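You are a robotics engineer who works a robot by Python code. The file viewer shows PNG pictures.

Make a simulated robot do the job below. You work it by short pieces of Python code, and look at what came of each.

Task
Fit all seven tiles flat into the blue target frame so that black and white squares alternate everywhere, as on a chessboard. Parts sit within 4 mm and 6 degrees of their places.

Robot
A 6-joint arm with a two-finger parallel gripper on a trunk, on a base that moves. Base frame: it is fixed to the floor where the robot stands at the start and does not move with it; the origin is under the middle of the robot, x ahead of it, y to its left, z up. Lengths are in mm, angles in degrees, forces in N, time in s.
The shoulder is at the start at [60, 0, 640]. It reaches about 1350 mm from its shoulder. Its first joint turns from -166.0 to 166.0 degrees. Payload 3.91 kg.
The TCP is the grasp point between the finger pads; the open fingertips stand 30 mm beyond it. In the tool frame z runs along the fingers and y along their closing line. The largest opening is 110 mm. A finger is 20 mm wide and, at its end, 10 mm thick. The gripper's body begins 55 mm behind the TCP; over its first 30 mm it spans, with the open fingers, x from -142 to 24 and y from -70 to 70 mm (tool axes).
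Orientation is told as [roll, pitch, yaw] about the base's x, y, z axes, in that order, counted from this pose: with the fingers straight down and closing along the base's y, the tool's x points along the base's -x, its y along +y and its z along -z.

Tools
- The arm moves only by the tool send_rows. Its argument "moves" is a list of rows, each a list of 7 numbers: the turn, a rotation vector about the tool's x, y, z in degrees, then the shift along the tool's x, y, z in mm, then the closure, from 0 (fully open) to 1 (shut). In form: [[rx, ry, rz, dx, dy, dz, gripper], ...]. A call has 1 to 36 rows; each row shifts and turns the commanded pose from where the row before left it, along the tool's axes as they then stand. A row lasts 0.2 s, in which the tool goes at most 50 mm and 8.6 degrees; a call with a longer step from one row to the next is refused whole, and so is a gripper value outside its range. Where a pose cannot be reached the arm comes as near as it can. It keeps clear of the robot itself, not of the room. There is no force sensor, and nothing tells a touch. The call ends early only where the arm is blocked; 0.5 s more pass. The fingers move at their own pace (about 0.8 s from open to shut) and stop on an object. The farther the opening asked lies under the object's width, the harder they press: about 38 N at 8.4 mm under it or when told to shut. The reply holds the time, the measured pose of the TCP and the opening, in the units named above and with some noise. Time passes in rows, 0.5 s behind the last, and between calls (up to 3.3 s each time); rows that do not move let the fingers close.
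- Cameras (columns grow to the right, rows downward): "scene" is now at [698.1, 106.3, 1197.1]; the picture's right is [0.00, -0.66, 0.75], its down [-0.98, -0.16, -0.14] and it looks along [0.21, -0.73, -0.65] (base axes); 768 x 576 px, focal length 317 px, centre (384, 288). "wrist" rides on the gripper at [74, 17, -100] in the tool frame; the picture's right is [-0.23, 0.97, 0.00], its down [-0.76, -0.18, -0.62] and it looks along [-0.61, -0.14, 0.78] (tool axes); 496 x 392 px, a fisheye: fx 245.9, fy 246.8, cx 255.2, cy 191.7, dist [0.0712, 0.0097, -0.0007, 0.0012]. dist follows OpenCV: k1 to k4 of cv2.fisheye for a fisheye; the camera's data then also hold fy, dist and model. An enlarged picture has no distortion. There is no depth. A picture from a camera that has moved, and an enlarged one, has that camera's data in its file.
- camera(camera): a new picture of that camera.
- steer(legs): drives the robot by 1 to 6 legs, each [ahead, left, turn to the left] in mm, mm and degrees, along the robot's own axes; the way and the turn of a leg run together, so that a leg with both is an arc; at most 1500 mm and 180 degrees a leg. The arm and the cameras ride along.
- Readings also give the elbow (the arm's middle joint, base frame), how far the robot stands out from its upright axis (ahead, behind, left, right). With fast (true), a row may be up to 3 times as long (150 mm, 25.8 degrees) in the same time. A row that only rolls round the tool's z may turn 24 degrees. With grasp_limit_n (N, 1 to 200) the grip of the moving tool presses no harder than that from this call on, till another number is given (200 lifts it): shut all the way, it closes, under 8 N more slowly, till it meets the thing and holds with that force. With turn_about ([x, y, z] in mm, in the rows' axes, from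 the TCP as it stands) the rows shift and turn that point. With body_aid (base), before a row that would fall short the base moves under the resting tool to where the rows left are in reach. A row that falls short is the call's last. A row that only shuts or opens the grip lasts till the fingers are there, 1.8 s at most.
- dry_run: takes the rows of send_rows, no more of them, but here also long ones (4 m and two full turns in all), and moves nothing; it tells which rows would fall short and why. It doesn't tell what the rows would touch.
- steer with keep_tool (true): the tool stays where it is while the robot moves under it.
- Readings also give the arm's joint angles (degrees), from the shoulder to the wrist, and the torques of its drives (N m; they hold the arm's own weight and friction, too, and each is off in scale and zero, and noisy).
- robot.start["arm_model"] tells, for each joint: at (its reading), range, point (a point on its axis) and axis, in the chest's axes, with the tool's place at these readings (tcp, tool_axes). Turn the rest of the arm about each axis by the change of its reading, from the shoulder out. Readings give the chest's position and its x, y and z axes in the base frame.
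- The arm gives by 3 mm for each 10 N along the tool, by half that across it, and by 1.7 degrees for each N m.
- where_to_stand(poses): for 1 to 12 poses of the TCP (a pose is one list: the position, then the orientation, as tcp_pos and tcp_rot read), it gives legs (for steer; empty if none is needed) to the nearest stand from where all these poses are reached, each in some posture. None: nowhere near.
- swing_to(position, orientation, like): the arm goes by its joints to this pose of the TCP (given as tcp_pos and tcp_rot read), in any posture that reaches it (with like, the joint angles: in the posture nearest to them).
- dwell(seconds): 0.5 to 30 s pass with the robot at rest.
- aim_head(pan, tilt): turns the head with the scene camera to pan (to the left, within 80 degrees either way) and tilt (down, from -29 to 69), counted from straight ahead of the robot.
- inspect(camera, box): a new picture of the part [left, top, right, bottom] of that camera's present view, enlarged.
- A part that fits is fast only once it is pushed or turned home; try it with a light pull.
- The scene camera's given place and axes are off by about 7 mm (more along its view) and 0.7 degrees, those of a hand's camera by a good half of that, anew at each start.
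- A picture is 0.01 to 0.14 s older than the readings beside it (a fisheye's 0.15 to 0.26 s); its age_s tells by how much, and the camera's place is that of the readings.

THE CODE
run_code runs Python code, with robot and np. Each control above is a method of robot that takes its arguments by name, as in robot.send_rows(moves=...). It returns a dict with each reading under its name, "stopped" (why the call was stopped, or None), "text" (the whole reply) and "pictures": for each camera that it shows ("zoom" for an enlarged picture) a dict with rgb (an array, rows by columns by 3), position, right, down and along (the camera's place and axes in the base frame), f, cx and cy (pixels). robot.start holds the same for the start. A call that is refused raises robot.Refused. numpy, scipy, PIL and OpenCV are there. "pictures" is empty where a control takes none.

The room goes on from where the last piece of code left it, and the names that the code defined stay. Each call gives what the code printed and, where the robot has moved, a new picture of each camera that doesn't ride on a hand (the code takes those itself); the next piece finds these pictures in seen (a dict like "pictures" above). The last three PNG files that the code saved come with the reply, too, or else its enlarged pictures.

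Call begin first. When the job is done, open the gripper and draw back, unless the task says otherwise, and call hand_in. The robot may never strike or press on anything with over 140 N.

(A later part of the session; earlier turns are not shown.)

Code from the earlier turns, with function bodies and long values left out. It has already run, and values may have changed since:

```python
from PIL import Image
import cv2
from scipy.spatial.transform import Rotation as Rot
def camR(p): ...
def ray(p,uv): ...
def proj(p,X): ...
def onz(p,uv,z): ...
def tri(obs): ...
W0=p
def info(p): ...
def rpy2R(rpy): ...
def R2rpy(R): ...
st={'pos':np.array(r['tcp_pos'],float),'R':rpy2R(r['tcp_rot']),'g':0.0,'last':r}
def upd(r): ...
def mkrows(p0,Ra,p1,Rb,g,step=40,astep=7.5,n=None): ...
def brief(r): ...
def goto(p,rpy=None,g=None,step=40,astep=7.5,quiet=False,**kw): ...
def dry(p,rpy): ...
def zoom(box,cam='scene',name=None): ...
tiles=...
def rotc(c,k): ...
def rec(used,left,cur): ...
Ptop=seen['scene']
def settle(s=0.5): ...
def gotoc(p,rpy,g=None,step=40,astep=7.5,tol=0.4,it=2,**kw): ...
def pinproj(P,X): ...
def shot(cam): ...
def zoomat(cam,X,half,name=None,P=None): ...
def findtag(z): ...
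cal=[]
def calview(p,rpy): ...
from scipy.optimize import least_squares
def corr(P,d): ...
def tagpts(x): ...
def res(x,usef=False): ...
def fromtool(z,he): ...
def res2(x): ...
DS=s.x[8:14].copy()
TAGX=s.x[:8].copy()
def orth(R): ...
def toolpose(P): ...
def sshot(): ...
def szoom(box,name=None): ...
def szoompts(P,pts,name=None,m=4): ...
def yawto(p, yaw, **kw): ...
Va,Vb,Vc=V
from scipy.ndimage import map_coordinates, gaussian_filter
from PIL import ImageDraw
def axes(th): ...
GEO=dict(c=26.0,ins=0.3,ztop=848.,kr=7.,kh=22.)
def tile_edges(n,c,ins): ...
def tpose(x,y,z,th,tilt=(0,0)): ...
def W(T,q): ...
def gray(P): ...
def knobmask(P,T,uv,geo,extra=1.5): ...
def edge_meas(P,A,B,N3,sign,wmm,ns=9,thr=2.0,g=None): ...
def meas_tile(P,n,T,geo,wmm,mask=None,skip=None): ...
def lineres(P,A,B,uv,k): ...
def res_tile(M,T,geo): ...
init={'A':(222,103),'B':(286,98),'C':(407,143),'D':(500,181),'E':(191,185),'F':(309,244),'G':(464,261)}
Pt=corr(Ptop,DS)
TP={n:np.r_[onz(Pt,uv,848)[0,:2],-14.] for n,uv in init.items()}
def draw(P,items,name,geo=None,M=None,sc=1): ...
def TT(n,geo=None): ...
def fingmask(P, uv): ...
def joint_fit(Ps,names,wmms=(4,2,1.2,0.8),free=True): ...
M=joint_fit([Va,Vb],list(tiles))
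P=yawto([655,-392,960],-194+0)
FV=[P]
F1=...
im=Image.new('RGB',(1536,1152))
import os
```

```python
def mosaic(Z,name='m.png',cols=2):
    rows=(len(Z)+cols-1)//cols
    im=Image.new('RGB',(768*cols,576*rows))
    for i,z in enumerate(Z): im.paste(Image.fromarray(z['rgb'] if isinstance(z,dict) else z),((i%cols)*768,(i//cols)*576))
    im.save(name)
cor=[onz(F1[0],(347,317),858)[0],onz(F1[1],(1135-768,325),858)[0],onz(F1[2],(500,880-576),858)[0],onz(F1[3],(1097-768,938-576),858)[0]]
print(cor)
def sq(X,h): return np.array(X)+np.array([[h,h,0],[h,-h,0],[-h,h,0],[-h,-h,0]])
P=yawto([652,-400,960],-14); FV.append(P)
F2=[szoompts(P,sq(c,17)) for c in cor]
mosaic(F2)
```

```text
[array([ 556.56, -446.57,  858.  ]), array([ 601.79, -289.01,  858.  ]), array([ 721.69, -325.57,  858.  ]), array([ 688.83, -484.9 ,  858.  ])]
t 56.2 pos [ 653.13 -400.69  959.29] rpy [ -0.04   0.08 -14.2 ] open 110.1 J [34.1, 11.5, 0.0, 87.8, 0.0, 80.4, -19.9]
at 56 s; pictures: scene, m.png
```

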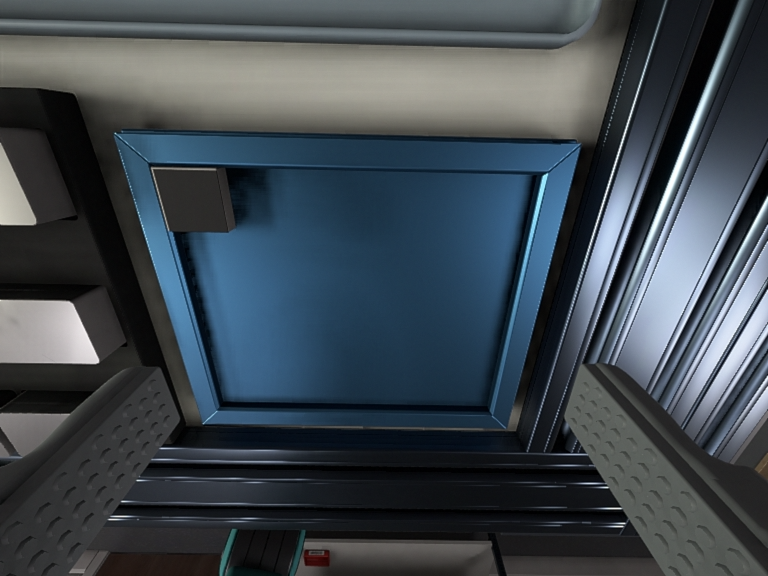

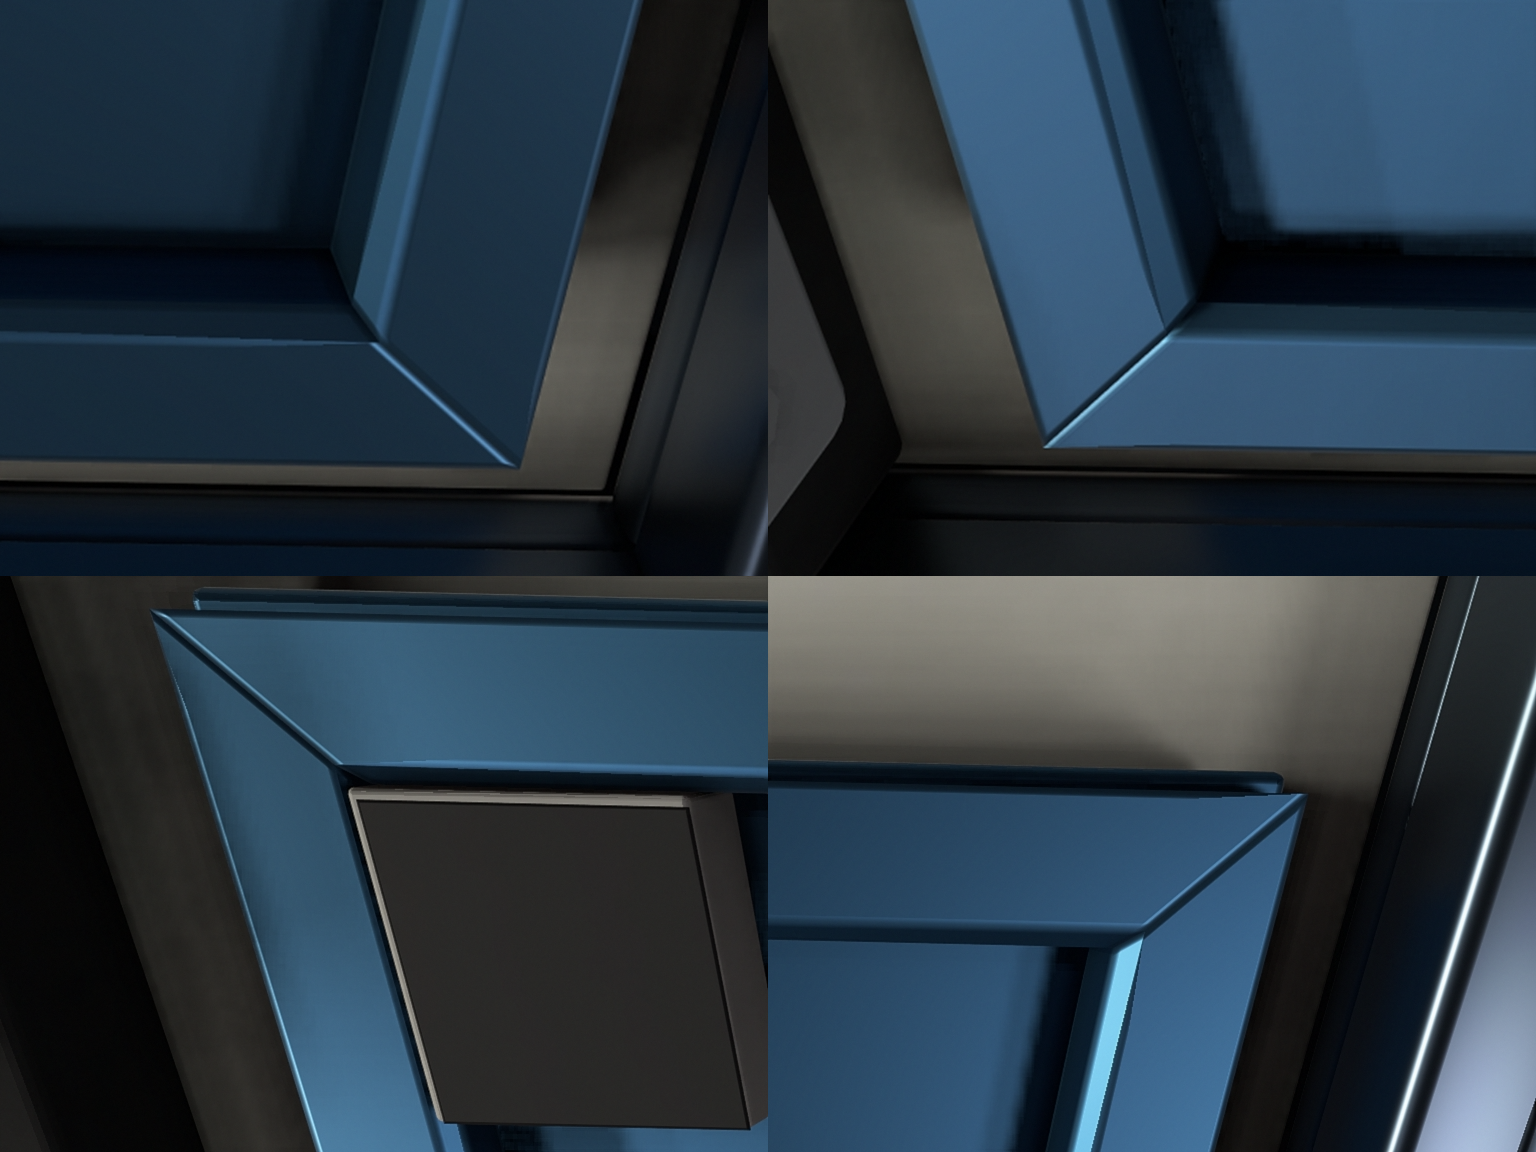

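```python
def mo(Z,i,u,v): return (Z[i],(u-(i%2)*768,v-(i//2)*576))
pts={}
pts['o0']=tri([mo(F1,0,97,87),mo(F2,0,518,468)])
pts['o1']=tri([mo(F1,1,1383,117),mo(F2,1,1044,448)])
pts['o2']=tri([mo(F1,2,593,1109),mo(F2,2,150,609)])
pts['o3']=tri([mo(F1,3,960,1061),mo(F2,3,1307,794)])
pts['i0']=tri([mo(F1,0,389,355),mo(F2,0,353,301)])
pts['i1']=tri([mo(F1,1,1090,361),mo(F2,1,1196,301)])
pts['i3']=tri([mo(F1,3,1127,904),mo(F2,3,1118,948)])
pts['t0']=tri([mo(F1,0,343,318),mo(F2,0,380,342)])
pts['t3']=tri([mo(F1,3,1097,938),mo(F2,3,1145,930)])
pts['fixA']=tri([mo(F1,2,205,720),mo(F2,2,749,1128)])
pts['fixB']=tri([mo(F1,2,551,728),mo(F2,2,443,1122)])
pts['fixC']=tri([mo(F1,2,480,998),mo(F2,2,357,800)])
pts['fixD']=tri([mo(F1,2,155,992),mo(F2,2,688,809)])
for k,v in pts.items(): print(k,v[0],np.round(v[1],2))
O=np.array([pts['o%d'%i][0] for i in range(4)]); C0=O.mean(0)
ucol=((O[0]-O[1])+(O[3]-O[2]))/2; vrow=((O[1]-O[2])+(O[0]-O[3]))/2
print(C0,np.linalg.norm(ucol),np.linalg.norm(vrow),np.degrees(np.arctan2(ucol[0],-ucol[1])),np.degrees(np.arctan2(-vrow[1],-vrow[0])))
FTH=(np.degrees(np.arctan2(ucol[0],-ucol[1]))+np.degrees(np.arctan2(-vrow[1],-vrow[0])))/2
FT=tpose(C0[0],C0[1],0,FTH)
def inF(X): return (np.atleast_2d(X)-FT[0])@FT[1]
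for k,v in pts.items(): print(k,inF(v[0]))
for zz in (848,849,850,851,852):
    print(zz,inF(onz(*mo(F2,0,331,248),zz)),inF(onz(*mo(F1,3,1151,859),zz)),inF(onz(*mo(F1,2,176,664),zz)),inF(onz(*mo(F1,2,517,671),zz)),inF(onz(*mo(F1,2,128,932),zz)))
```

```text
o0 [ 544.46 -452.03  861.84] [0.06 0.06]
o1 [ 594.64 -278.45  862.06] [0.03 0.03]
o2 [ 743.31 -321.26  861.92] [0.01 0.01]
o3 [ 693.2  -494.88  862.04] [0.03 0.03]
i0 [ 559.48 -443.99  860.31] [0.01 0.01]
i1 [ 602.85 -293.07  860.42] [0.1 0.1]
i3 [ 685.04 -480.1   860.54] [0.31 0.31]
t0 [ 557.54 -444.84  861.88] [0.09 0.09]
t3 [ 686.14 -481.87  861.95] [0.14 0.14]
fixA [ 696.45 -347.12  863.67] [0.01 0.01]
fixB [ 703.41 -322.94  863.77] [0.03 0.03]
fixC [ 727.47 -329.88  863.79] [0.08 0.08]
fixD [ 720.4  -354.11  863.98] [0.07 0.07]
[ 643.9  -386.66  861.97] 180.6953546502406 154.74584434471106 -16.111446364865493 -16.06768443103724
o0 [[ 90.37  77.43 861.84]]
o1 [[-90.32  77.32 862.06]]
o2 [[-90.38 -77.39 861.92]]
o3 [[ 90.32 -77.36 862.04]]
i0 [[ 78.48  65.22 860.31]]
i1 [[-78.54  65.38 860.42]]
i3 [[ 78.39 -65.42 860.54]]
t0 [[ 79.84  66.85 861.88]]
t3 [[ 79.78 -66.97 861.95]]
fixA [[-52.55 -39.54 863.67]]
fixB [[-77.71 -39.52 863.77]]
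fixC [[-77.71 -64.56 863.79]]
fixD [[-52.47 -64.48 863.98]]
848 [[ 82.1   73.41 848.  ]] [[ 82.83 -72.09 848.  ]] [[-55.54 -44.97 848.  ]] [[-82.9  -44.92 848.  ]] [[-55.58 -72.02 848.  ]]
849 [[ 81.65  72.4  849.  ]] [[ 82.28 -71.26 849.  ]] [[-55.17 -44.32 849.  ]] [[-82.35 -44.27 849.  ]] [[-55.2  -71.19 849.  ]]
850 [[ 81.19  71.39 850.  ]] [[ 81.72 -70.43 850.  ]] [[-54.79 -43.67 850.  ]] [[-81.79 -43.62 850.  ]] [[-54.83 -70.35 850.  ]]
851 [[ 80.73  70.37 851.  ]] [[ 81.17 -69.59 851.  ]] [[-54.42 -43.02 851.  ]] [[-81.24 -42.97 851.  ]] [[-54.46 -69.52 851.  ]]
852 [[ 80.27  69.36 852.  ]] [[ 80.62 -68.76 852.  ]] [[-54.05 -42.37 852.  ]] [[-80.68 -42.32 852.  ]] [[-54.09 -68.69 852.  ]]
at 56 s; pictures: none, as the robot has not moved
```

```python
ZF=856.0
print('block',tri([(FV[0],(657,308)),(FV[1],(81,291))]), tri([(FV[0],(695,138)),(Vc,(686,163))]))
def grip(g,n=1,**kw):
    st['g']=g
    r=robot.send_rows(moves=[[0,0,0,0,0,0,float(g)]]*n,**kw); upd(r); return r
r=grip(1-13/110); brief(r)
P=sshot(); Wp=shot('wrist')
zf=szoom([300,300,460,420+40]); zw=zoom([200,90,330,220],'wrist')
mosaic([P,zf,Wp,zw])
def err(p,R,P): return np.array(p)-P['tp'], np.degrees(Rot.from_matrix(R@P['tR'].T).as_rotvec())
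tgt=np.array([652,-400,950.]); Rt=rpy2R([0,0,-14])
for i in range(7):
    P=sshot(); e=err(tgt,Rt,P); print(e)
    rows=mkrows(P['tp'],P['tR'],tgt,Rt,st['g']); r=robot.send_rows(moves=rows+[[0]*6+[st['g']]]*2); upd(r)
```

```text
block (array([ 690.17, -273.16,  871.1 ]), [1.9634923309330807, 1.963492330933046]) (array([698.88,  39.04, 516.6 ]), [0.45316422748950064, 0.4531642274892983])
t 57.2 pos [652.6, -400.3, 959.2] rot [0.2, -0.1, -14.2] open 12.8 J [34.1, 11.5, 0.0, 87.9, 0.1, 80.3, -19.9] stopped None
(array([-1.52, -0.05, -9.42]), array([-0.05,  0.08,  0.21]))
(array([ 0.37, -0.95, -0.19]), array([-0.04,  0.11,  0.21]))
(array([ 0.44, -0.2 ,  0.44]), array([-0.1 ,  0.05, -0.31]))
(array([ 0.29,  0.14, -0.15]), array([ 0.28, -0.12,  0.2 ]))
(array([-0.18, -0.23,  0.09]), array([ 0.17, -0.14,  0.12]))
(array([-1.07,  0.84,  0.5 ]), array([-0.39, -0.08, -0.39]))
(array([ 0.51,  0.06, -0.17]), array([0.17, 0.24, 0.13]))
at 62 s; pictures: scene, m.png
```

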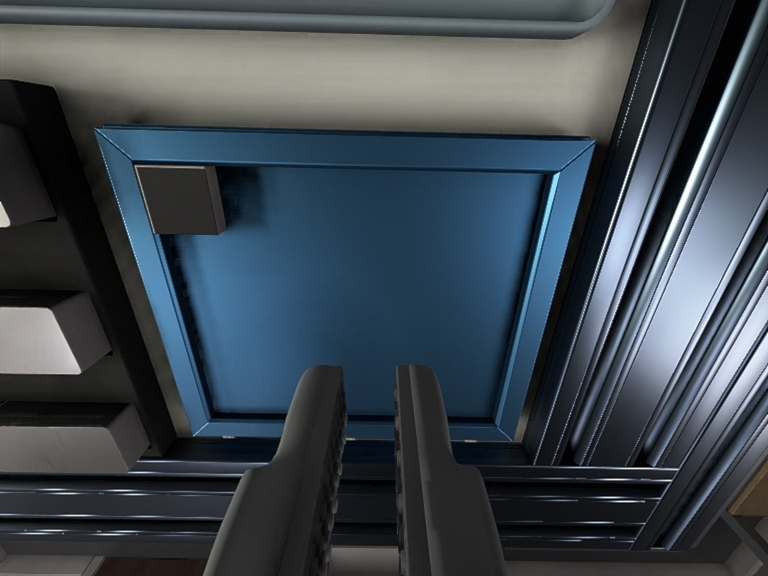

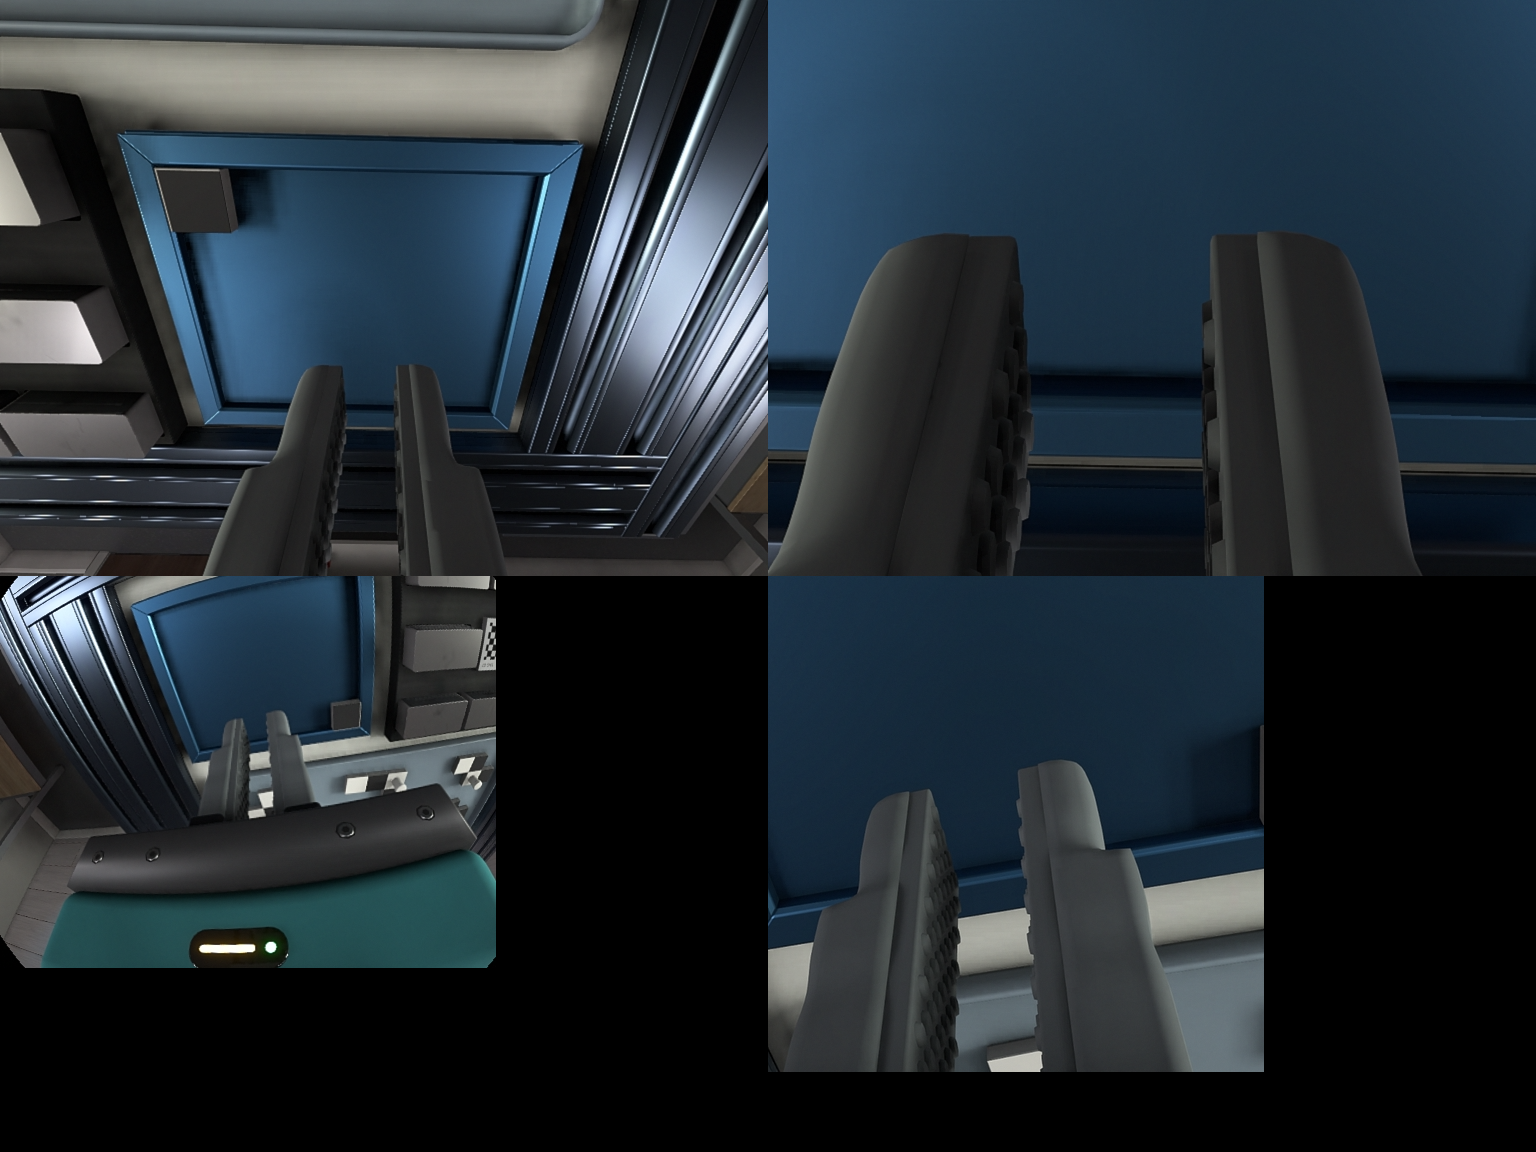

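```python
def tp(): 
    P=sshot(); return np.r_[P['tp'],R2rpy(P['tR'])]
A=[]
for i in range(10):
    r=grip(st['g'],n=1 if i<5 else 4); A.append(tp()); print(A[-1],r['tcp_pos'],r['tcp_rot'],r['t'])
A=np.array(A); print(A.mean(0),A.std(0))
settle(1.0); print(tp())
# fingertip corners in the tool frame, taken on the plane z=30 (tool)
def intool(P,uv,zt):
    d=ray(P,uv)@P['tR']; o=(P['position']-P['tp'])@P['tR']
    return o+d*((zt-o[2])/d[:,2])[:,None]
print(intool(zf,[(1015-768,238),(1213-768,237),(968-768,236),(1258-768,234)],30))
print((zf['position']-zf['tp'])@zf['tR'])
```

```text
[ 651.48 -399.98  950.27   -0.11   -0.28  -14.11] [651.2, -400.2, 951.3] [0.0, -0.3, -14.1] 62.4
[ 651.49 -399.97  950.27   -0.11   -0.28  -14.12] [651.2, -400.2, 951.3] [0.0, -0.3, -14.1] 62.7
[ 651.48 -399.97  950.28   -0.11   -0.28  -14.12] [651.2, -400.2, 951.2] [0.0, -0.3, -14.1] 63.0
[ 651.48 -399.98  950.27   -0.11   -0.28  -14.11] [651.2, -400.2, 951.3] [0.0, -0.3, -14.1] 63.3
[ 651.48 -399.97  950.27   -0.11   -0.28  -14.12] [651.2, -400.2, 951.2] [0.0, -0.3, -14.1] 63.6
[ 651.48 -399.97  950.28   -0.11   -0.28  -14.12] [651.2, -400.2, 951.3] [0.0, -0.3, -14.1] 64.5
[ 651.48 -399.97  950.27   -0.11   -0.28  -14.12] [651.2, -400.2, 951.2] [0.0, -0.3, -14.1] 65.4
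[ 651.48 -399.98  950.27   -0.11   -0.28  -14.11] [651.2, -400.2, 951.3] [0.0, -0.3, -14.1] 66.3
[ 651.48 -399.98  950.37   -0.11   -0.28  -14.11] [651.2, -400.2, 951.3] [0.0, -0.3, -14.1] 67.2
[ 651.48 -399.97  950.27   -0.11   -0.28  -14.12] [651.2, -400.2, 951.2] [0.0, -0.3, -14.1] 68.1
[ 651.48 -399.97  950.28   -0.11   -0.28  -14.12] [0.   0.   0.03 0.   0.   0.  ]
[ 651.48 -399.98  950.27   -0.11   -0.28  -14.11]
[[ -9.64   6.98  30.  ]
 [ -9.6   -7.74  30.  ]
 [ -9.86  10.46  30.  ]
 [ -9.85 -11.08  30.  ]]
[-64.42  -5.05 -37.8 ]
at 69 s; pictures: scene
```

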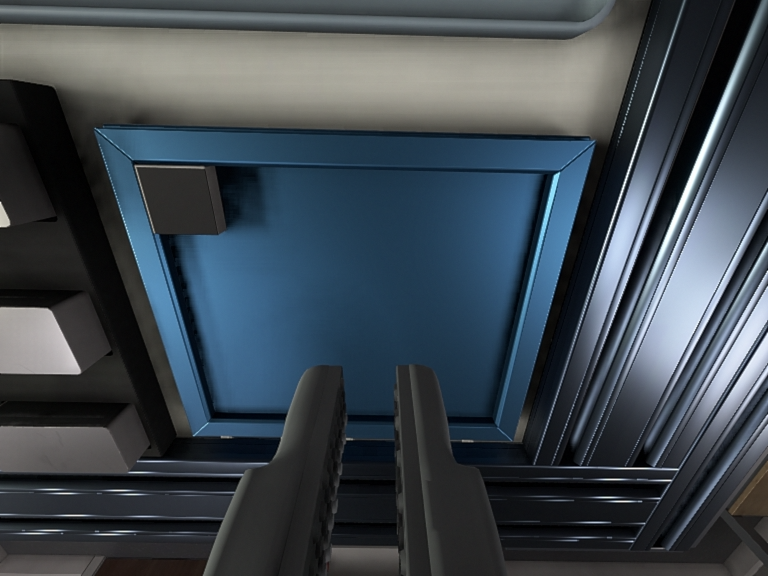

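```python
def rel(d=(0,0,0),rv=(0,0,0),n=1,tail=0,**kw):
    R=st['R']; row=[*map(float,R.T@np.array(rv,float)/n),*map(float,R.T@np.array(d,float)/n),float(st['g'])]
    r=robot.send_rows(moves=[row]*n+[[0]*6+[float(st['g'])]]*tail,**kw); st['last']=r
    if r['stopped']: print('STOPPED',r['text'])
    return r
a0=tp(); cmd=np.zeros(3)
for d in [(0.2,0,0)]*6+[(-0.2,0,0)]*6+[(0,0,-1)]*6+[(0,0,3),(0,0,3)]:
    r=rel(d); cmd+=d; a=tp(); print(cmd,a-a0-np.r_[cmd,0,0,0],r['t'],r['joint angles'])
```

```text
[0.2 0.  0. ] [ 1.    0.01 -0.5  -0.    0.   -0.01] 69.8 [34.1, 11.4, 0.0, 89.0, 0.0, 79.1, -19.9]
[0.4 0.  0. ] [ 0.8   0.01 -0.51 -0.   -0.01 -0.01] 70.1 [34.1, 11.4, 0.0, 89.0, 0.0, 79.0, -19.9]
[0.6 0.  0. ] [ 0.6 -0.1 -0.4  0.   0.   0. ] 70.5 [34.1, 11.4, 0.0, 89.0, 0.0, 79.1, -19.9]
[0.8 0.  0. ] [ 0.3  -0.69 -0.    0.01 -0.   -0.  ] 70.8 [34.1, 11.5, 0.0, 88.9, 0.0, 79.1, -20.0]
[1. 0. 0.] [ 0.2  -0.69 -0.1  -0.   -0.   -0.01] 71.1 [34.1, 11.5, 0.0, 88.9, 0.0, 79.1, -20.0]
[1.2 0.  0. ] [ 0.   -0.59  0.   -0.    0.   -0.01] 71.4 [34.1, 11.5, 0.0, 88.9, 0.0, 79.1, -20.0]
[1. 0. 0.] [ 0.2  -0.59 -0.21 -0.   -0.01 -0.01] 71.9 [34.1, 11.5, 0.0, 88.9, 0.0, 79.1, -20.0]
[0.8 0.  0. ] [-0.4  -0.8  -0.21  0.   -0.01 -0.  ] 72.5 [34.2, 11.4, 0.0, 89.0, 0.0, 79.1, -20.0]
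[0.6 0.  0. ] [-0.2  -0.79 -0.09  0.    0.01 -0.01] 72.8 [34.2, 11.4, 0.0, 89.0, 0.0, 79.1, -20.0]
[0.4 0.  0. ] [ 0.2  -0.59  0.3  -0.    0.   -0.01] 73.1 [34.1, 11.4, 0.0, 88.9, 0.0, 79.1, -20.0]
[0.2 0.  0. ] [ 0.4  -0.59  0.29 -0.   -0.01 -0.01] 73.4 [34.1, 11.4, 0.0, 88.9, 0.0, 79.1, -20.0]
[0. 0. 0.] [ 0.6  -0.59  0.2  -0.    0.   -0.01] 73.7 [34.1, 11.4, 0.0, 88.9, 0.0, 79.1, -20.0]
[ 0.  0. -1.] [-0.2  -0.09  0.61  0.    0.01 -0.01] 74.2 [34.1, 11.3, 0.0, 89.1, 0.0, 79.0, -20.0]
[ 0.  0. -2.] [-0.    0.21  0.01  0.    0.01 -0.  ] 74.7 [34.1, 11.3, 0.0, 89.2, 0.0, 78.9, -20.0]
[ 0.  0. -3.] [ 0.   -0.4   0.4   0.01  0.   -0.  ] 75.2 [34.1, 11.4, 0.0, 89.3, 0.0, 78.8, -20.0]
[ 0.  0. -4.] [ 0.2  -0.19 -0.19  0.    0.01 -0.01] 75.7 [34.1, 11.4, 0.0, 89.4, 0.0, 78.7, -20.0]
[ 0.  0. -5.] [ 0.2  -0.09  0.7  -0.    0.   -0.01] 76.1 [34.1, 11.4, 0.0, 89.4, 0.0, 78.6, -20.0]
[ 0.  0. -6.] [ 0.4  -0.49  0.71  0.01  0.01 -0.  ] 76.7 [34.1, 11.4, 0.0, 89.5, 0.0, 78.6, -20.0]
[ 0.  0. -3.] [-0.39  0.    0.09 -0.01 -0.01 -0.  ] 77.2 [34.1, 11.3, 0.0, 89.4, 0.0, 78.7, -20.0]
[0. 0. 0.] [-0.19  0.2   0.59 -0.01 -0.01 -0.  ] 77.8 [34.1, 11.3, 0.0, 89.0, 0.0, 79.1, -20.0]
at 78 s; pictures: scene
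```

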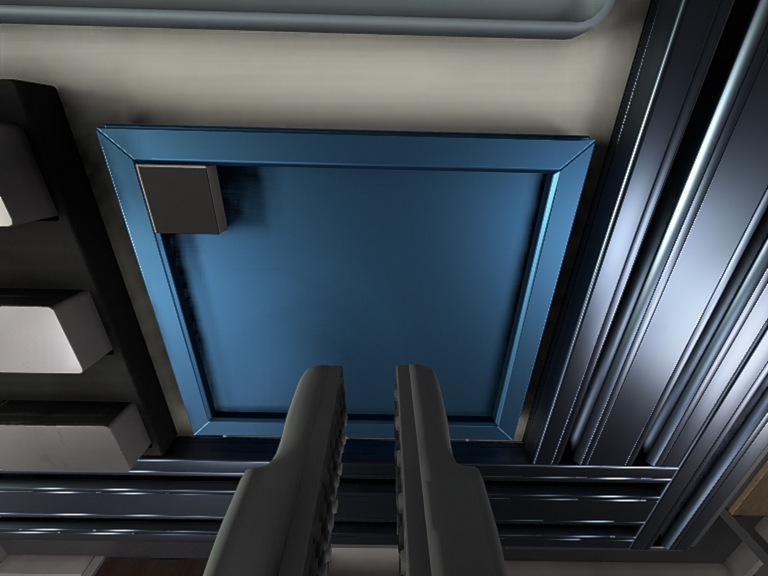

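```python
def wrap(a): return (a+180)%360-180
def tile_pts(n,T,m=15):
    return np.concatenate([W(T,np.array([a*26,b*26])+np.array([[m,m],[m,-m],[-m,m],[-m,-m]])) for a,b in tiles[n][0]])
def fingmask(P,uv):
    # both fingers as boxes in the tool frame
    op=P.get('open',st['last']['opening']); out=np.zeros(len(uv),bool)
    for sgn in(1,-1):
        for (z0,z1,th) in((5,30.5,11.5),(-40,12,17)):
            c=np.array([[x,-0.35+sgn*y,z] for x in(-11.5,11.5) for y in(op/2-1.2,op/2+th) for z in(z0,z1)])
            X=P['tp']+c@P['tR'].T
            h=cv2.convexHull(proj(P,X).astype(np.float32))
            out|=np.array([cv2.pointPolygonTest(h,(float(q[0]),float(q[1])),False)>=0 for q in uv])
    return out
def fit_flat(n,Ps,p0,z,wmms=(2,1,0.6),show=None,freez=False):
    x=np.r_[p0,z].astype(float)
    for w in wmms:
        T=tpose(x[0],x[1],x[3],x[2]); M=sum([meas_tile(P,n,T,GEO,w,fingmask) for P in Ps],[])
        s=least_squares(lambda x:np.r_[res_tile(M,tpose(x[0],x[1],x[3],x[2]),GEO),(x[3]-z)*(0.001 if freez else 100)],x,loss='soft_l1',f_scale=0.1); x=s.x
    if show: draw(Ps[0],[(n,tpose(x[0],x[1],x[3],x[2]))],show,M=M)
    return x,float(np.median(np.abs(s.fun))),len(s.fun)
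GEO.update(c=26.,ztop=856.,ins=0.25)
rel((0,0,10))
grip(1-32/110); sshot()
P=yawto([TP['G'][0],TP['G'][1],950],TP['G'][2])
P=yawto([TP['G'][0],TP['G'][1],920],TP['G'][2])
Z=szoompts(P,tile_pts('G',TT('G')),'b.png')
print(fit_flat('G',[Z],TP['G'],856,show='a.png'),fit_flat('G',[Z],TP['G'],856,freez=True),TP['G'])
```

```text
t 81.4 pos [ 807.92 -452.07  950.58] rpy [  0.05  -0.36 -12.1 ] open 31.7 J [31.2, 27.8, 0.0, 65.0, 0.2, 86.5, -19.1]
t 82.6 pos [ 807.92 -453.88  919.94] rpy [  0.09   0.21 -12.1 ] open 31.7 J [31.3, 28.2, 0.0, 67.7, 0.0, 84.0, -19.2]
(array([ 808.84, -453.21,  -12.22,  856.  ]), 0.12675247858091007, 73) (array([ 808.3 , -453.12,  -12.15,  855.36]), 0.0396985044090344, 73) [ 808.74 -453.2   -12.22]
at 83 s; pictures: scene, b.png, a.png
```

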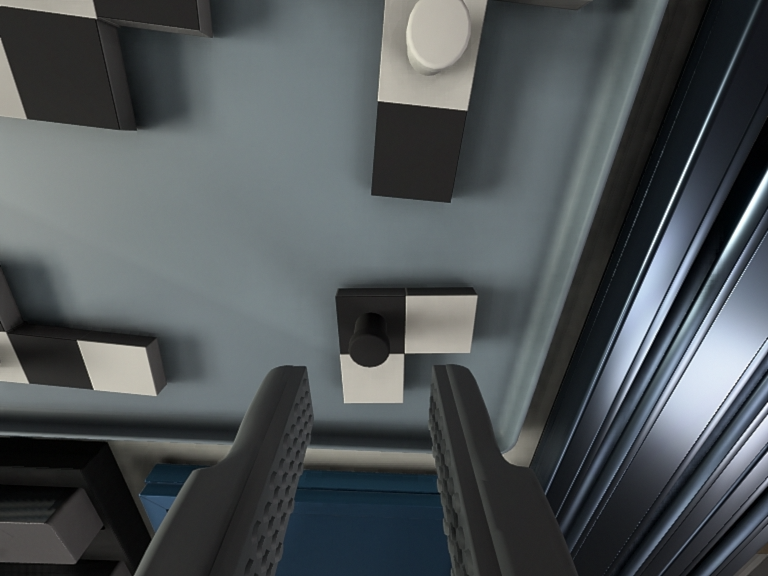

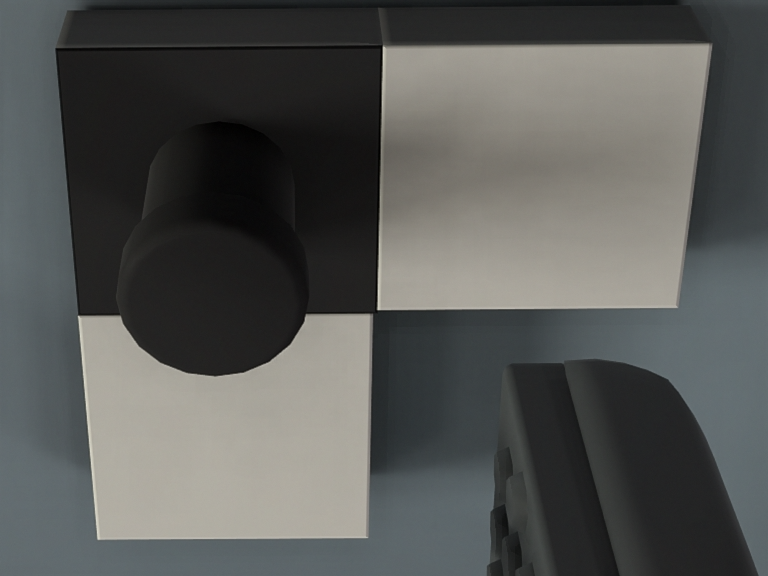

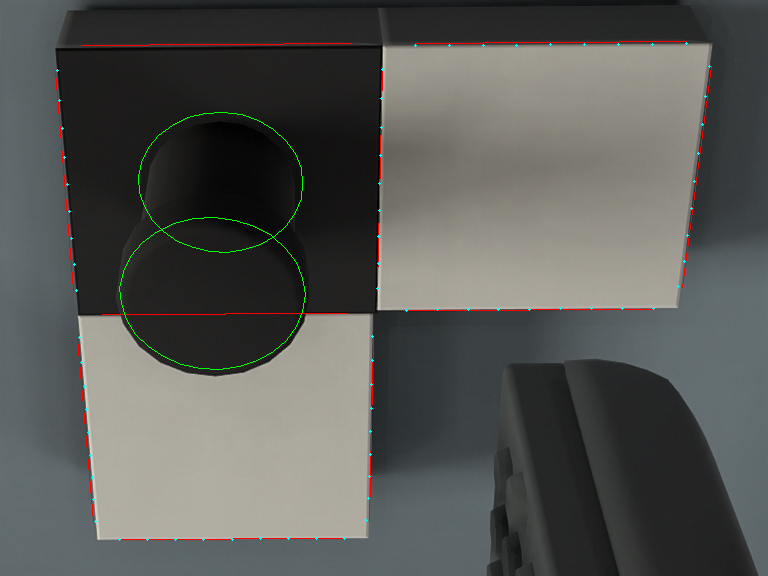

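```python
T=TT('G'); M=meas_tile(Z,'G',T,GEO,0.8,fingmask)
def f(x):
    g=dict(GEO,ins=x[4]); return res_tile(M,tpose(x[0],x[1],x[3],x[2]),g)
s=least_squares(f,np.r_[TP['G'],856,0.3],loss='soft_l1',f_scale=0.05); print(s.x,np.median(np.abs(s.fun)))
M=meas_tile(Z,'G',T,GEO,0.8,fingmask)
def f(x):
    g=dict(GEO,ins=x[3],c=x[4]); return res_tile(M,tpose(x[0],x[1],855.9,x[2]),g)
s=least_squares(f,np.r_[TP['G'],0.3,26],loss='soft_l1',f_scale=0.05); print(s.x,np.median(np.abs(s.fun)))
GEO.update(ins=0.38,kr=7.,kh=15.,ztop=855.9)
YOFF=np.array([0,-0.35,0])
class Servo:
    def __init__(s): s.reset()
    def reset(s): s.m=None; s.n=0; s.lastp=None
    def look(s):
        P=sshot(); p=P['tp']
        if s.m is None: s.m=p.copy(); s.n=1
        elif np.linalg.norm(p-s.lastp)>0.18:
            s.n=min(s.n+1,6); s.m+=(p-s.m)/s.n
        s.lastp=p.copy(); s.P=P; return P
    def move(s,d,rv=(0,0,0),n=None,tail=1):
        d=np.array(d,float)
        if n is None: n=int(max(1,np.ceil(np.linalg.norm(d)/8)))
        r=rel(d,rv,n,tail); s.m=s.m+d
        if np.linalg.norm(d)>15: s.n=min(s.n,1)
        return s.look()
    def to(s,p,**kw): return s.move(np.array(p)-s.m,**kw)
    def orient(s,Rt,tol=0.13,it=12,verbose=False):
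        est=None;k=0;prev=None
        for i in range(it):
            e=np.degrees(Rot.from_matrix(Rt@s.P['tR'].T).as_rotvec())
            if verbose: print('  rot err',e)
            if abs(e[2])<tol and np.abs(e[:2]).max()<tol*1.7: break
            if est is None: est=e.copy(); k=1
            elif np.abs(e-prev).max()>0.03: k+=1; est+=(e-est)/k
            prev=e.copy()
            c=est.copy()
            if np.linalg.norm(c)<0.3:   # go by way of a wider turn, so that the arm takes a new aim
                rel((0,0,0),(0,0,0.6),1,0); c=c-np.array([0,0,0.6])
            s.move((0,0,0),c); est=np.zeros(3)
        return e
SV=Servo(); SV.look()
Rt=rpy2R([0,0,TP['G'][2]])
print(SV.orient(Rt,verbose=True))
tgt=np.r_[TP['G'][:2],0]-Rt@YOFF
for z in(905,897,892,888.5):
    tgt[2]=z; P=SV.to(tgt); print(P['tp']-tgt,R2rpy(P['tR']))
Z=szoompts(P,tile_pts('G',TT('G')),'b.png')
```

```text
[ 808.7  -453.18  -12.12  855.96    0.39] 0.015789795607335413
[ 808.66 -453.17  -12.12    0.39   26.02] 0.01578980389100149
  rot err [-0.13 -0.19 -0.12]
[-0.13 -0.19 -0.12]
[0.61 0.27 0.24] [  0.08   0.21 -12.1 ]
[ 0.6   0.08 -0.54] [  0.1    0.23 -12.1 ]
[ 0.72 -0.52 -0.17] [  0.09   0.2  -12.1 ]
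[ 1.02 -0.22  0.53] [  0.08   0.2  -12.1 ]
at 86 s; pictures: scene, b.png
```

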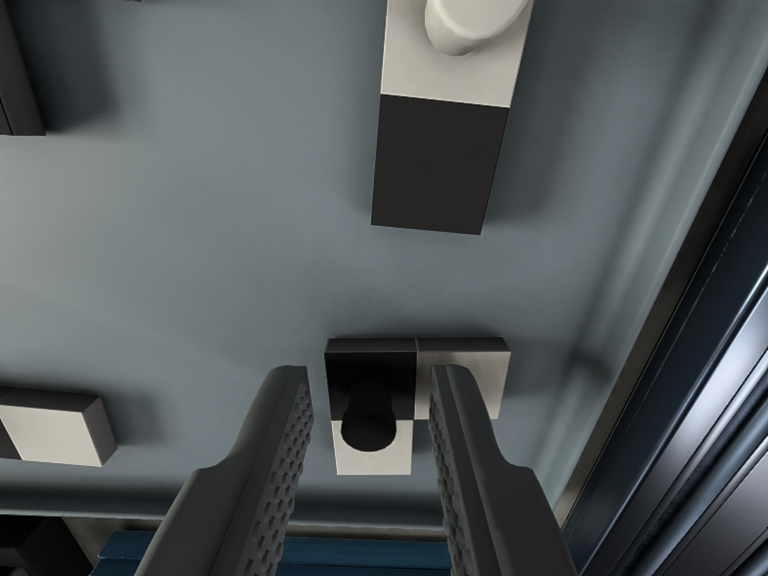

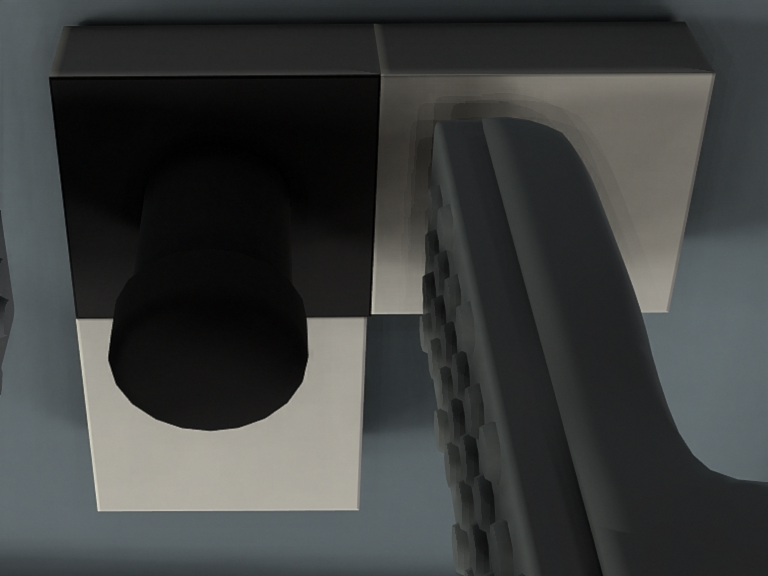

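```python
def fit6(n,Ps,T0,wmms=(2,1,0.6),show=None,prior=None):
    # 6-DOF fit, T=(origin, axes) in the base frame
    T=T0
    for w in wmms:
        M=sum([meas_tile(P,n,T,GEO,w,fingmask) for P in Ps],[])
        def mk(x): return (T[0]+x[:3],Rot.from_rotvec(np.radians(x[3:])).as_matrix()@T[1])
        def f(x):
            Tn=mk(x); r_=res_tile(M,Tn,GEO)
            dr=np.degrees(Rot.from_matrix(Tn[1]@T0[1].T).as_rotvec())
            return np.r_[r_,(Tn[0]-T0[0])*0.01,dr*0.01]
        s=least_squares(f,np.zeros(6),loss='soft_l1',f_scale=0.05); T=mk(s.x)
    J=s.jac; sd=np.sqrt(np.diag(np.linalg.inv(J.T@J)))*0.08
    if show: draw(Ps[0],[(n,T)],show,M=M)
    return T,float(np.median(np.abs(s.fun[:-6]))),len(s.fun)-6,sd
def Tdesc(T):
    u=T[1][:,0]; nz=T[1][:,2]
    return np.r_[T[0],np.degrees(np.arctan2(u[0],-u[1])),np.degrees(-nz[1]),np.degrees(nz[0])]   # x y z theta tiltx tilty
def tohand(T,P): return (P['tR'].T@(T[0]-P['tp']),P['tR'].T@T[1])
def fromhand(H,P): return (P['tp']+P['tR']@H[0],P['tR']@H[1])
def measure_held(n,H,P,show='a.png',wmms=(2,1,0.6)):
    T0=fromhand(H,P); Z=szoompts(P,tile_pts(n,T0))
    T,med,cnt,sd=fit6(n,[Z],T0,wmms,show=show); H=tohand(T,Z)
    print('tile',Tdesc(T),'med %.3f n %d'%(med,cnt),'sd',sd,'inhand',H[0])
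    return H,T
TP['G']=np.array([808.68,-453.18,-12.12])
P=SV.to(tgt+[-0.3,0,-0.3]); print(P['tp']-tgt)
r=grip(1-19/110); r=grip(1.0,grasp_limit_n=35); brief(r)
P=SV.look(); H=tohand(TT('G'),P); H,T=measure_held('G',H,P)
P=SV.move((0,0,6),n=2); H,T=measure_held('G',H,P)
P=SV.move((0,0,30),n=3); H,T=measure_held('G',H,P); brief(st['last'])
```

```text
[ 0.12  0.27 -0.28]
t 87.2 pos [808.8, -452.5, 888.9] rot [0.3, 0.3, -12.1] open 12.0 J [31.2, 28.5, 0.0, 70.5, 0.1, 81.0, -19.1] stopped None
tile [ 809.11 -453.65  856.61  -12.92   -0.3    -0.13] med 0.017 n 24 sd [0.78 0.3  0.91 0.27 0.67 0.36] inhand [-0.41 -0.49 31.77]
tile [ 808.98 -454.    861.69  -13.11   -0.2     0.23] med 0.009 n 24 sd [0.71 0.26 0.81 0.26 0.58 0.31] inhand [-0.11 -0.62 32.21]
tile [ 807.76 -454.12  891.33  -12.64   -0.59    0.85] med 0.008 n 25 sd [0.81 0.33 0.98 0.27 0.75 0.4 ] inhand [ 0.72 -0.8  33.13]
t 89.1 pos [809.1, -454.4, 924.7] rot [0.3, 0.3, -12.1] open 11.9 J [31.3, 28.3, 0.0, 67.1, 0.1, 84.7, -19.2] stopped None
at 89 s; pictures: scene, a.png
```

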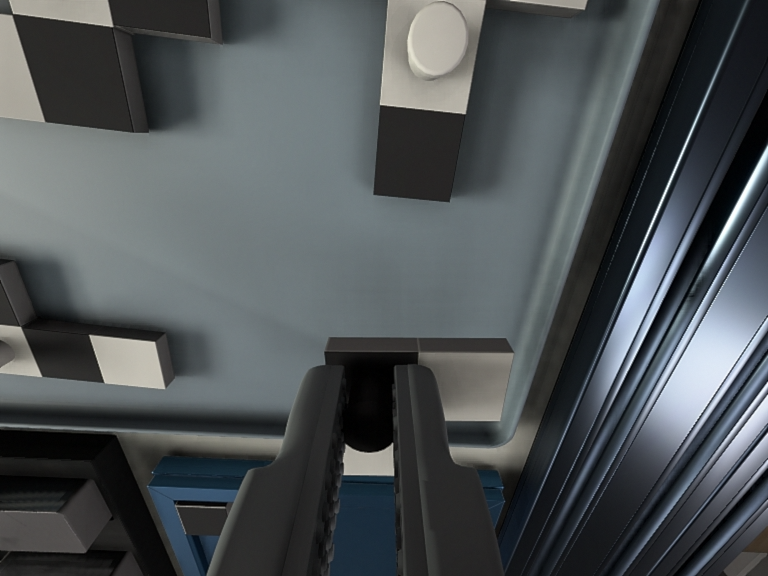

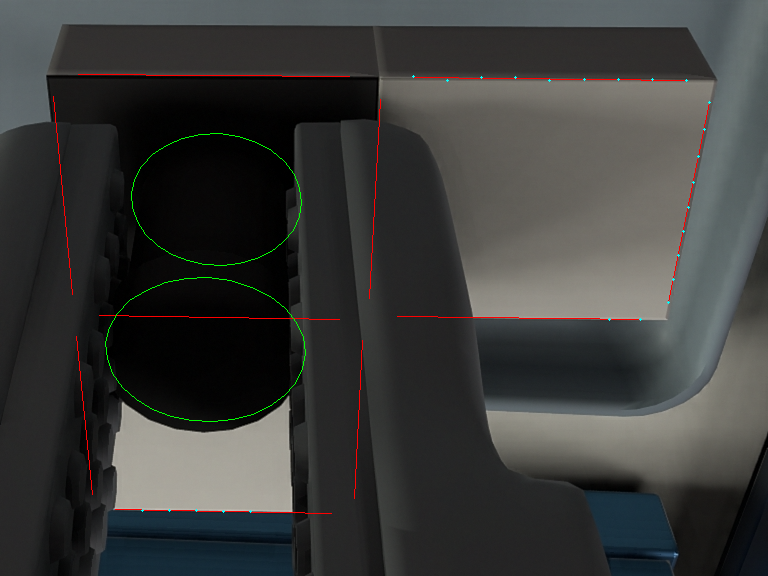

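```python
Xtag=tagpts(TAGX)
pairs=[(cal[i],cal[i+1]) for i in range(0,len(cal),2) if cal[i+1]['c'] is not None]
def wcam(z,tp_,tR_,he):
    Q=dict(z); Q['position']=tp_+tR_@he[:3]; R=tR_@Rot.from_rotvec(np.radians(he[3:6])).as_matrix(); Q['right'],Q['down'],Q['along']=R.T
    Q['tp'],Q['tR']=tp_,tR_; Q.pop('g',None); return Q
def f(he): return np.concatenate([((proj(wcam(w,*toolpose(a),he),Xtag)-w['uv'])/w['f']*np.linalg.norm(Xtag.mean(0)-w['position'])).ravel() for a,w in pairs])
s=least_squares(f,[73.69,14.64,-100.23,-28.16,-35.08,98.86]); HW=s.x; print(HW,np.sqrt(np.mean(s.fun**2)))
def wzoompts(P,pts,name=None,m=3):
    Wf=wcam(W0,P['tp'],P['tR'],HW); uv=proj(Wf,pts)
    box=[max(0,uv[:,0].min()-m),max(0,uv[:,1].min()-m),min(496,uv[:,0].max()+m),min(392,uv[:,1].max()+m)]
    z=zoom(np.round(box),'wrist',name)
    Q=wcam(z,P['tp'],P['tR'],HW); Q['chk']=np.degrees(np.linalg.norm(Rot.from_matrix(orth(camR(z)).T@camR(Q)).as_rotvec()))
    return Q
def tile_edges(n,c,ins):
    cells,col=tiles[n]; S=set(cells); E=[]
    for (a,b) in cells:
        white=((a+b)%2==0)==(col=='W')
        for (da,db) in((1,0),(-1,0),(0,1),(0,-1)):
            inner=(a+da,b+db) in S
            if inner and not white: continue
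            d=c/2-(0 if inner else ins); m=np.array([a*c+da*d,b*c+db*d,0]); t=np.array([-db,da,0])*(c/2-2.0)
            E.append((m-t,m+t,np.array([da,db]),white,inner,False))
            if not inner: E.append((m-t-[0,0,7.9],m+t-[0,0,7.9],np.array([da,db]),white,inner,True))
    return E
def selfmask(P,n,T,X):
    # is the point X hidden by the tile's own top face?
    o=(P['position']-T[0])@T[1]; q=(X-T[0])@T[1]; h=q+(o-q)*((0-q[:,2])/(o[2]-q[:,2]))[:,None]
    out=np.zeros(len(X),bool)
    for a,b in tiles[n][0]: out|=(np.abs(h[:,0]-a*26)<13.3)&(np.abs(h[:,1]-b*26)<13.3)
    return out
USEBOT=[True]
def meas_tile(P,n,T,geo,wmm,mask=None,skip=None):
    M=[];ns=13
    for ie,(a,b,nr,white,inner,bot) in enumerate(tile_edges(n,geo['c'],geo['ins'])):
        A,B=W(T,[a,b]); N3=T[1][:,:2]@nr
        fa=(P['position']-A)@N3/np.linalg.norm(P['position']-A); facing=fa>0
        if bot and (fa<0.25 or not USEBOT[0]): continue
        if not bot and not inner and not white and facing: continue
        if not bot and not inner and 0<fa<0.1: continue
        m=edge_meas(P,A,B,N3,0 if bot else(-1 if white else 1),wmm,ns=ns,thr=1.5)
        if not m: continue
        uv=np.array([q[1] for q in m]); ok=~knobmask(P,T,uv,geo,extra=1.0)
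        if bot: ok&=~selfmask(P,n,T,A+(B-A)*np.array([q[0]/(ns-1) for q in m])[:,None])
        if mask is not None: ok&=~mask(P,uv)
        if ok.sum()>=2: M.append((P,n,ie,uv[ok],np.array([q[2] for q in m])[ok]))
    return M
def fingmask(P,uv):
    op=P.get('open',st['last']['opening']); out=np.zeros(len(uv),bool)
    for sgn in(1,-1):
        for (z0,z1,th) in((5,30.2,11.),(-40,10,17)):
            c=np.array([[x,-0.35+sgn*y,z] for x in(-10.8,10.8) for y in(op/2-1.0,op/2+th) for z in(z0,z1)])
            h=cv2.convexHull(proj(P,P['tp']+c@P['tR'].T).astype(np.float32))
            out|=np.array([cv2.pointPolygonTest(h,(float(q[0]),float(q[1])),False)>=0 for q in uv])
    return out
def drawarr(P,items,M=None):
    im=Image.fromarray(P['rgb']); d=ImageDraw.Draw(im)
    for n,T in items:
        for a,b,_,_,_,bot in tile_edges(n,GEO['c'],GEO['ins']):
            if not bot: d.line([tuple(q) for q in proj(P,W(T,[a,b]))],fill=(255,0,0))
    for m in (M or []):
        if m[0] is P:
            for q in m[3]: d.ellipse([q[0]-1,q[1]-1,q[0]+1,q[1]+1],fill=(0,255,255))
    return np.array(im)
def fit6(n,Ps,T0,wmms=(2,1,0.6),show=None):
    T=T0
    for w in wmms:
        M=sum([meas_tile(P,n,T,GEO,w,fingmask) for P in Ps],[])
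        def mk(x): return (T[0]+x[:3],Rot.from_rotvec(np.radians(x[3:])).as_matrix()@T[1])
        def f(x):
            Tn=mk(x); r_=res_tile(M,Tn,GEO)
            dr=np.degrees(Rot.from_matrix(Tn[1]@T0[1].T).as_rotvec())
            return np.r_[r_,(Tn[0]-T0[0])*0.01,dr*0.01]
        s=least_squares(f,np.zeros(6),loss='cauchy' if w<1.5 else 'soft_l1',f_scale=0.1); T=mk(s.x)
    J=s.jac; sd=np.sqrt(np.diag(np.linalg.inv(J.T@J)))*0.08
    if show: mosaic([drawarr(P,[(n,T)],M) for P in Ps],show)
    return T,float(np.median(np.abs(s.fun[:-6]))),len(s.fun)-6,sd
def measure_held(n,H,P,show='a.png',wmms=(2,1,0.6)):
    T0=fromhand(H,P); pts=tile_pts(n,T0); pts=np.r_[pts,pts-[0,0,8]]
    Z=szoompts(P,pts); Zw=wzoompts(Z,pts)
    T,med,cnt,sd=fit6(n,[Z,Zw],T0,wmms,show=show); H=tohand(T,Z)
    print('tile',Tdesc(T),'med %.3f n %d'%(med,cnt),'sd',sd.max().round(2),'inhand',H[0],'rel yaw %.2f'%wrap(Tdesc(T)[3]-R2rpy(Z['tR'])[2]))
    return H,T
H,T=measure_held('G',H,P)
H,T=measure_held('G',H,P)
```

```text
[ 71.8   15.05 -98.84 -27.62 -34.68  98.78] 0.6723556042991427
tile [ 808.33 -453.42  892.79  -12.26   -0.98   -0.89] med 0.048 n 145 sd 0.09 inhand [ 0.31  0.   31.67] rel yaw -0.16
tile [ 808.3  -453.46  892.76  -12.27   -0.91   -0.89] med 0.055 n 158 sd 0.08 inhand [ 0.33 -0.05 31.7 ] rel yaw -0.16
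at 89 s; pictures: a.png
```

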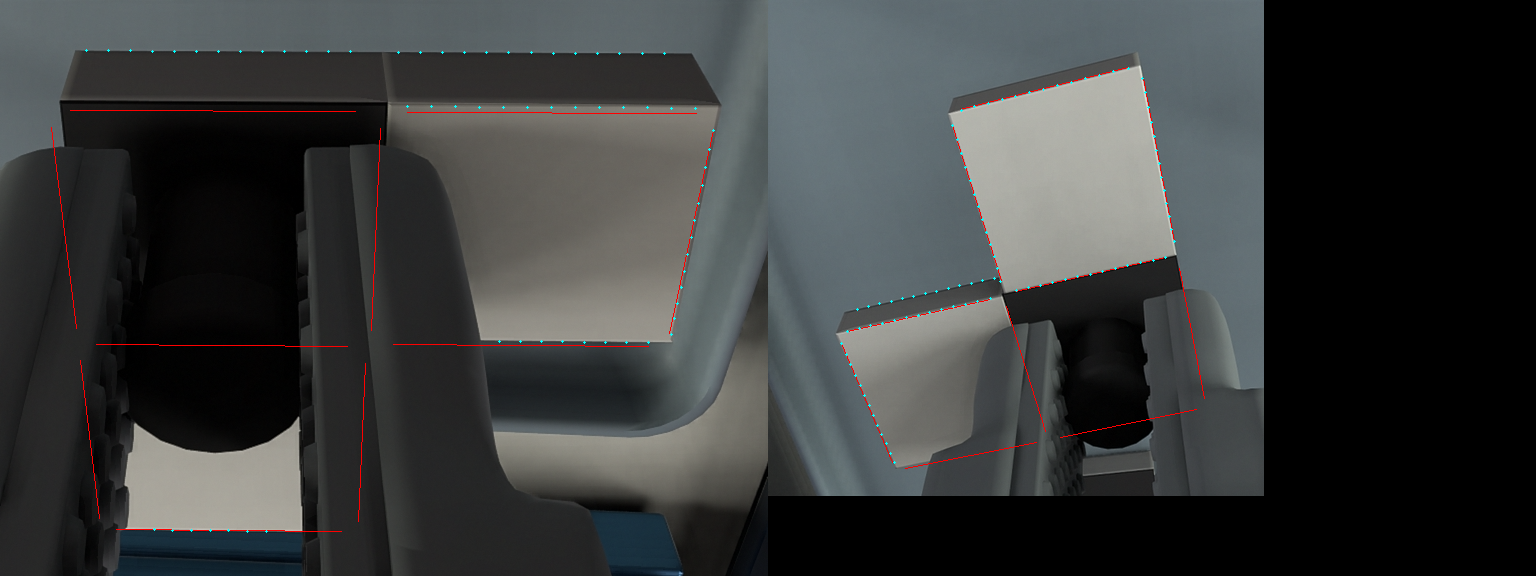

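```python
def f(x): return np.concatenate([((proj(wcam(w,*toolpose(a),x[:6]),Xtag+x[6:9])-w['uv'])/w['f']*np.linalg.norm(Xtag.mean(0)-w['position'])).ravel() for a,w in pairs])
s=least_squares(f,np.r_[HW,0,0,0]); print(s.x,np.sqrt(np.mean(s.fun**2))); print(s.fun.reshape(len(pairs),-1,2).mean(1).T)
xw=s.x.copy()
# finger shift in the calibration pictures
crops=[]
for a in cal[0::2]:
    im=a['full']['rgb']; crops.append(np.array(Image.fromarray(np.c_[im[350:400,125:185].transpose(2,0,1),im[350:400,555:615].transpose(2,0,1)].transpose(1,2,0)).resize((480,200),Image.BICUBIC)))
    print(R2rpy(a['tR']), a['tpos']-toolpose(a)[0])
im=Image.new('RGB',(1440,800))
for i,c in enumerate(crops):
    c=c.copy(); c[::40,:]=(255,0,0); c[:,::40]=(255,0,0); im.paste(Image.fromarray(c),((i%3)*480,(i//3)*200))
im.save('m.png')
```

```text
[ 72.62  14.63 -98.19 -27.87 -34.74  98.61  -0.7    0.51   0.29] 0.06721816245844982
[[ 0.03  0.04 -0.01 -0.04  0.01 -0.05 -0.04  0.01  0.04]
 [-0.09 -0.06  0.14 -0.02 -0.05  0.08 -0.09  0.09 -0.02]]
[  0.1  -0.1 -13.8] [-1.24 -0.01  0.44]
[  0.1   0.1 -14.3] [ 0.53 -0.98  1.22]
[ -0.5  -0.4 -13.8] [-0.28 -1.11 -0.03]
[-0.   0.1 30. ] [-0.32 -0.29 -0.41]
[ 0.  -0.5 75.7] [-0.23 -0.73  0.21]
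[  0.1   0.1 119.9] [-0.86 -0.28 -0.13]
[15.1  0.4 20.3] [ 0.05  0.51 -0.32]
[  0.2  14.6 -39.9] [ 0.4   0.65 -0.98]
[  -0.1    0.1 -104. ] [ 0.74 -0.98  0.53]
[ -12.2   -8.2 -139.9] [-0.47  0.51  0.08]
[   0.2    0.3 -170. ] [-0.26 -0.08 -0.35]
at 89 s; pictures: m.png
```

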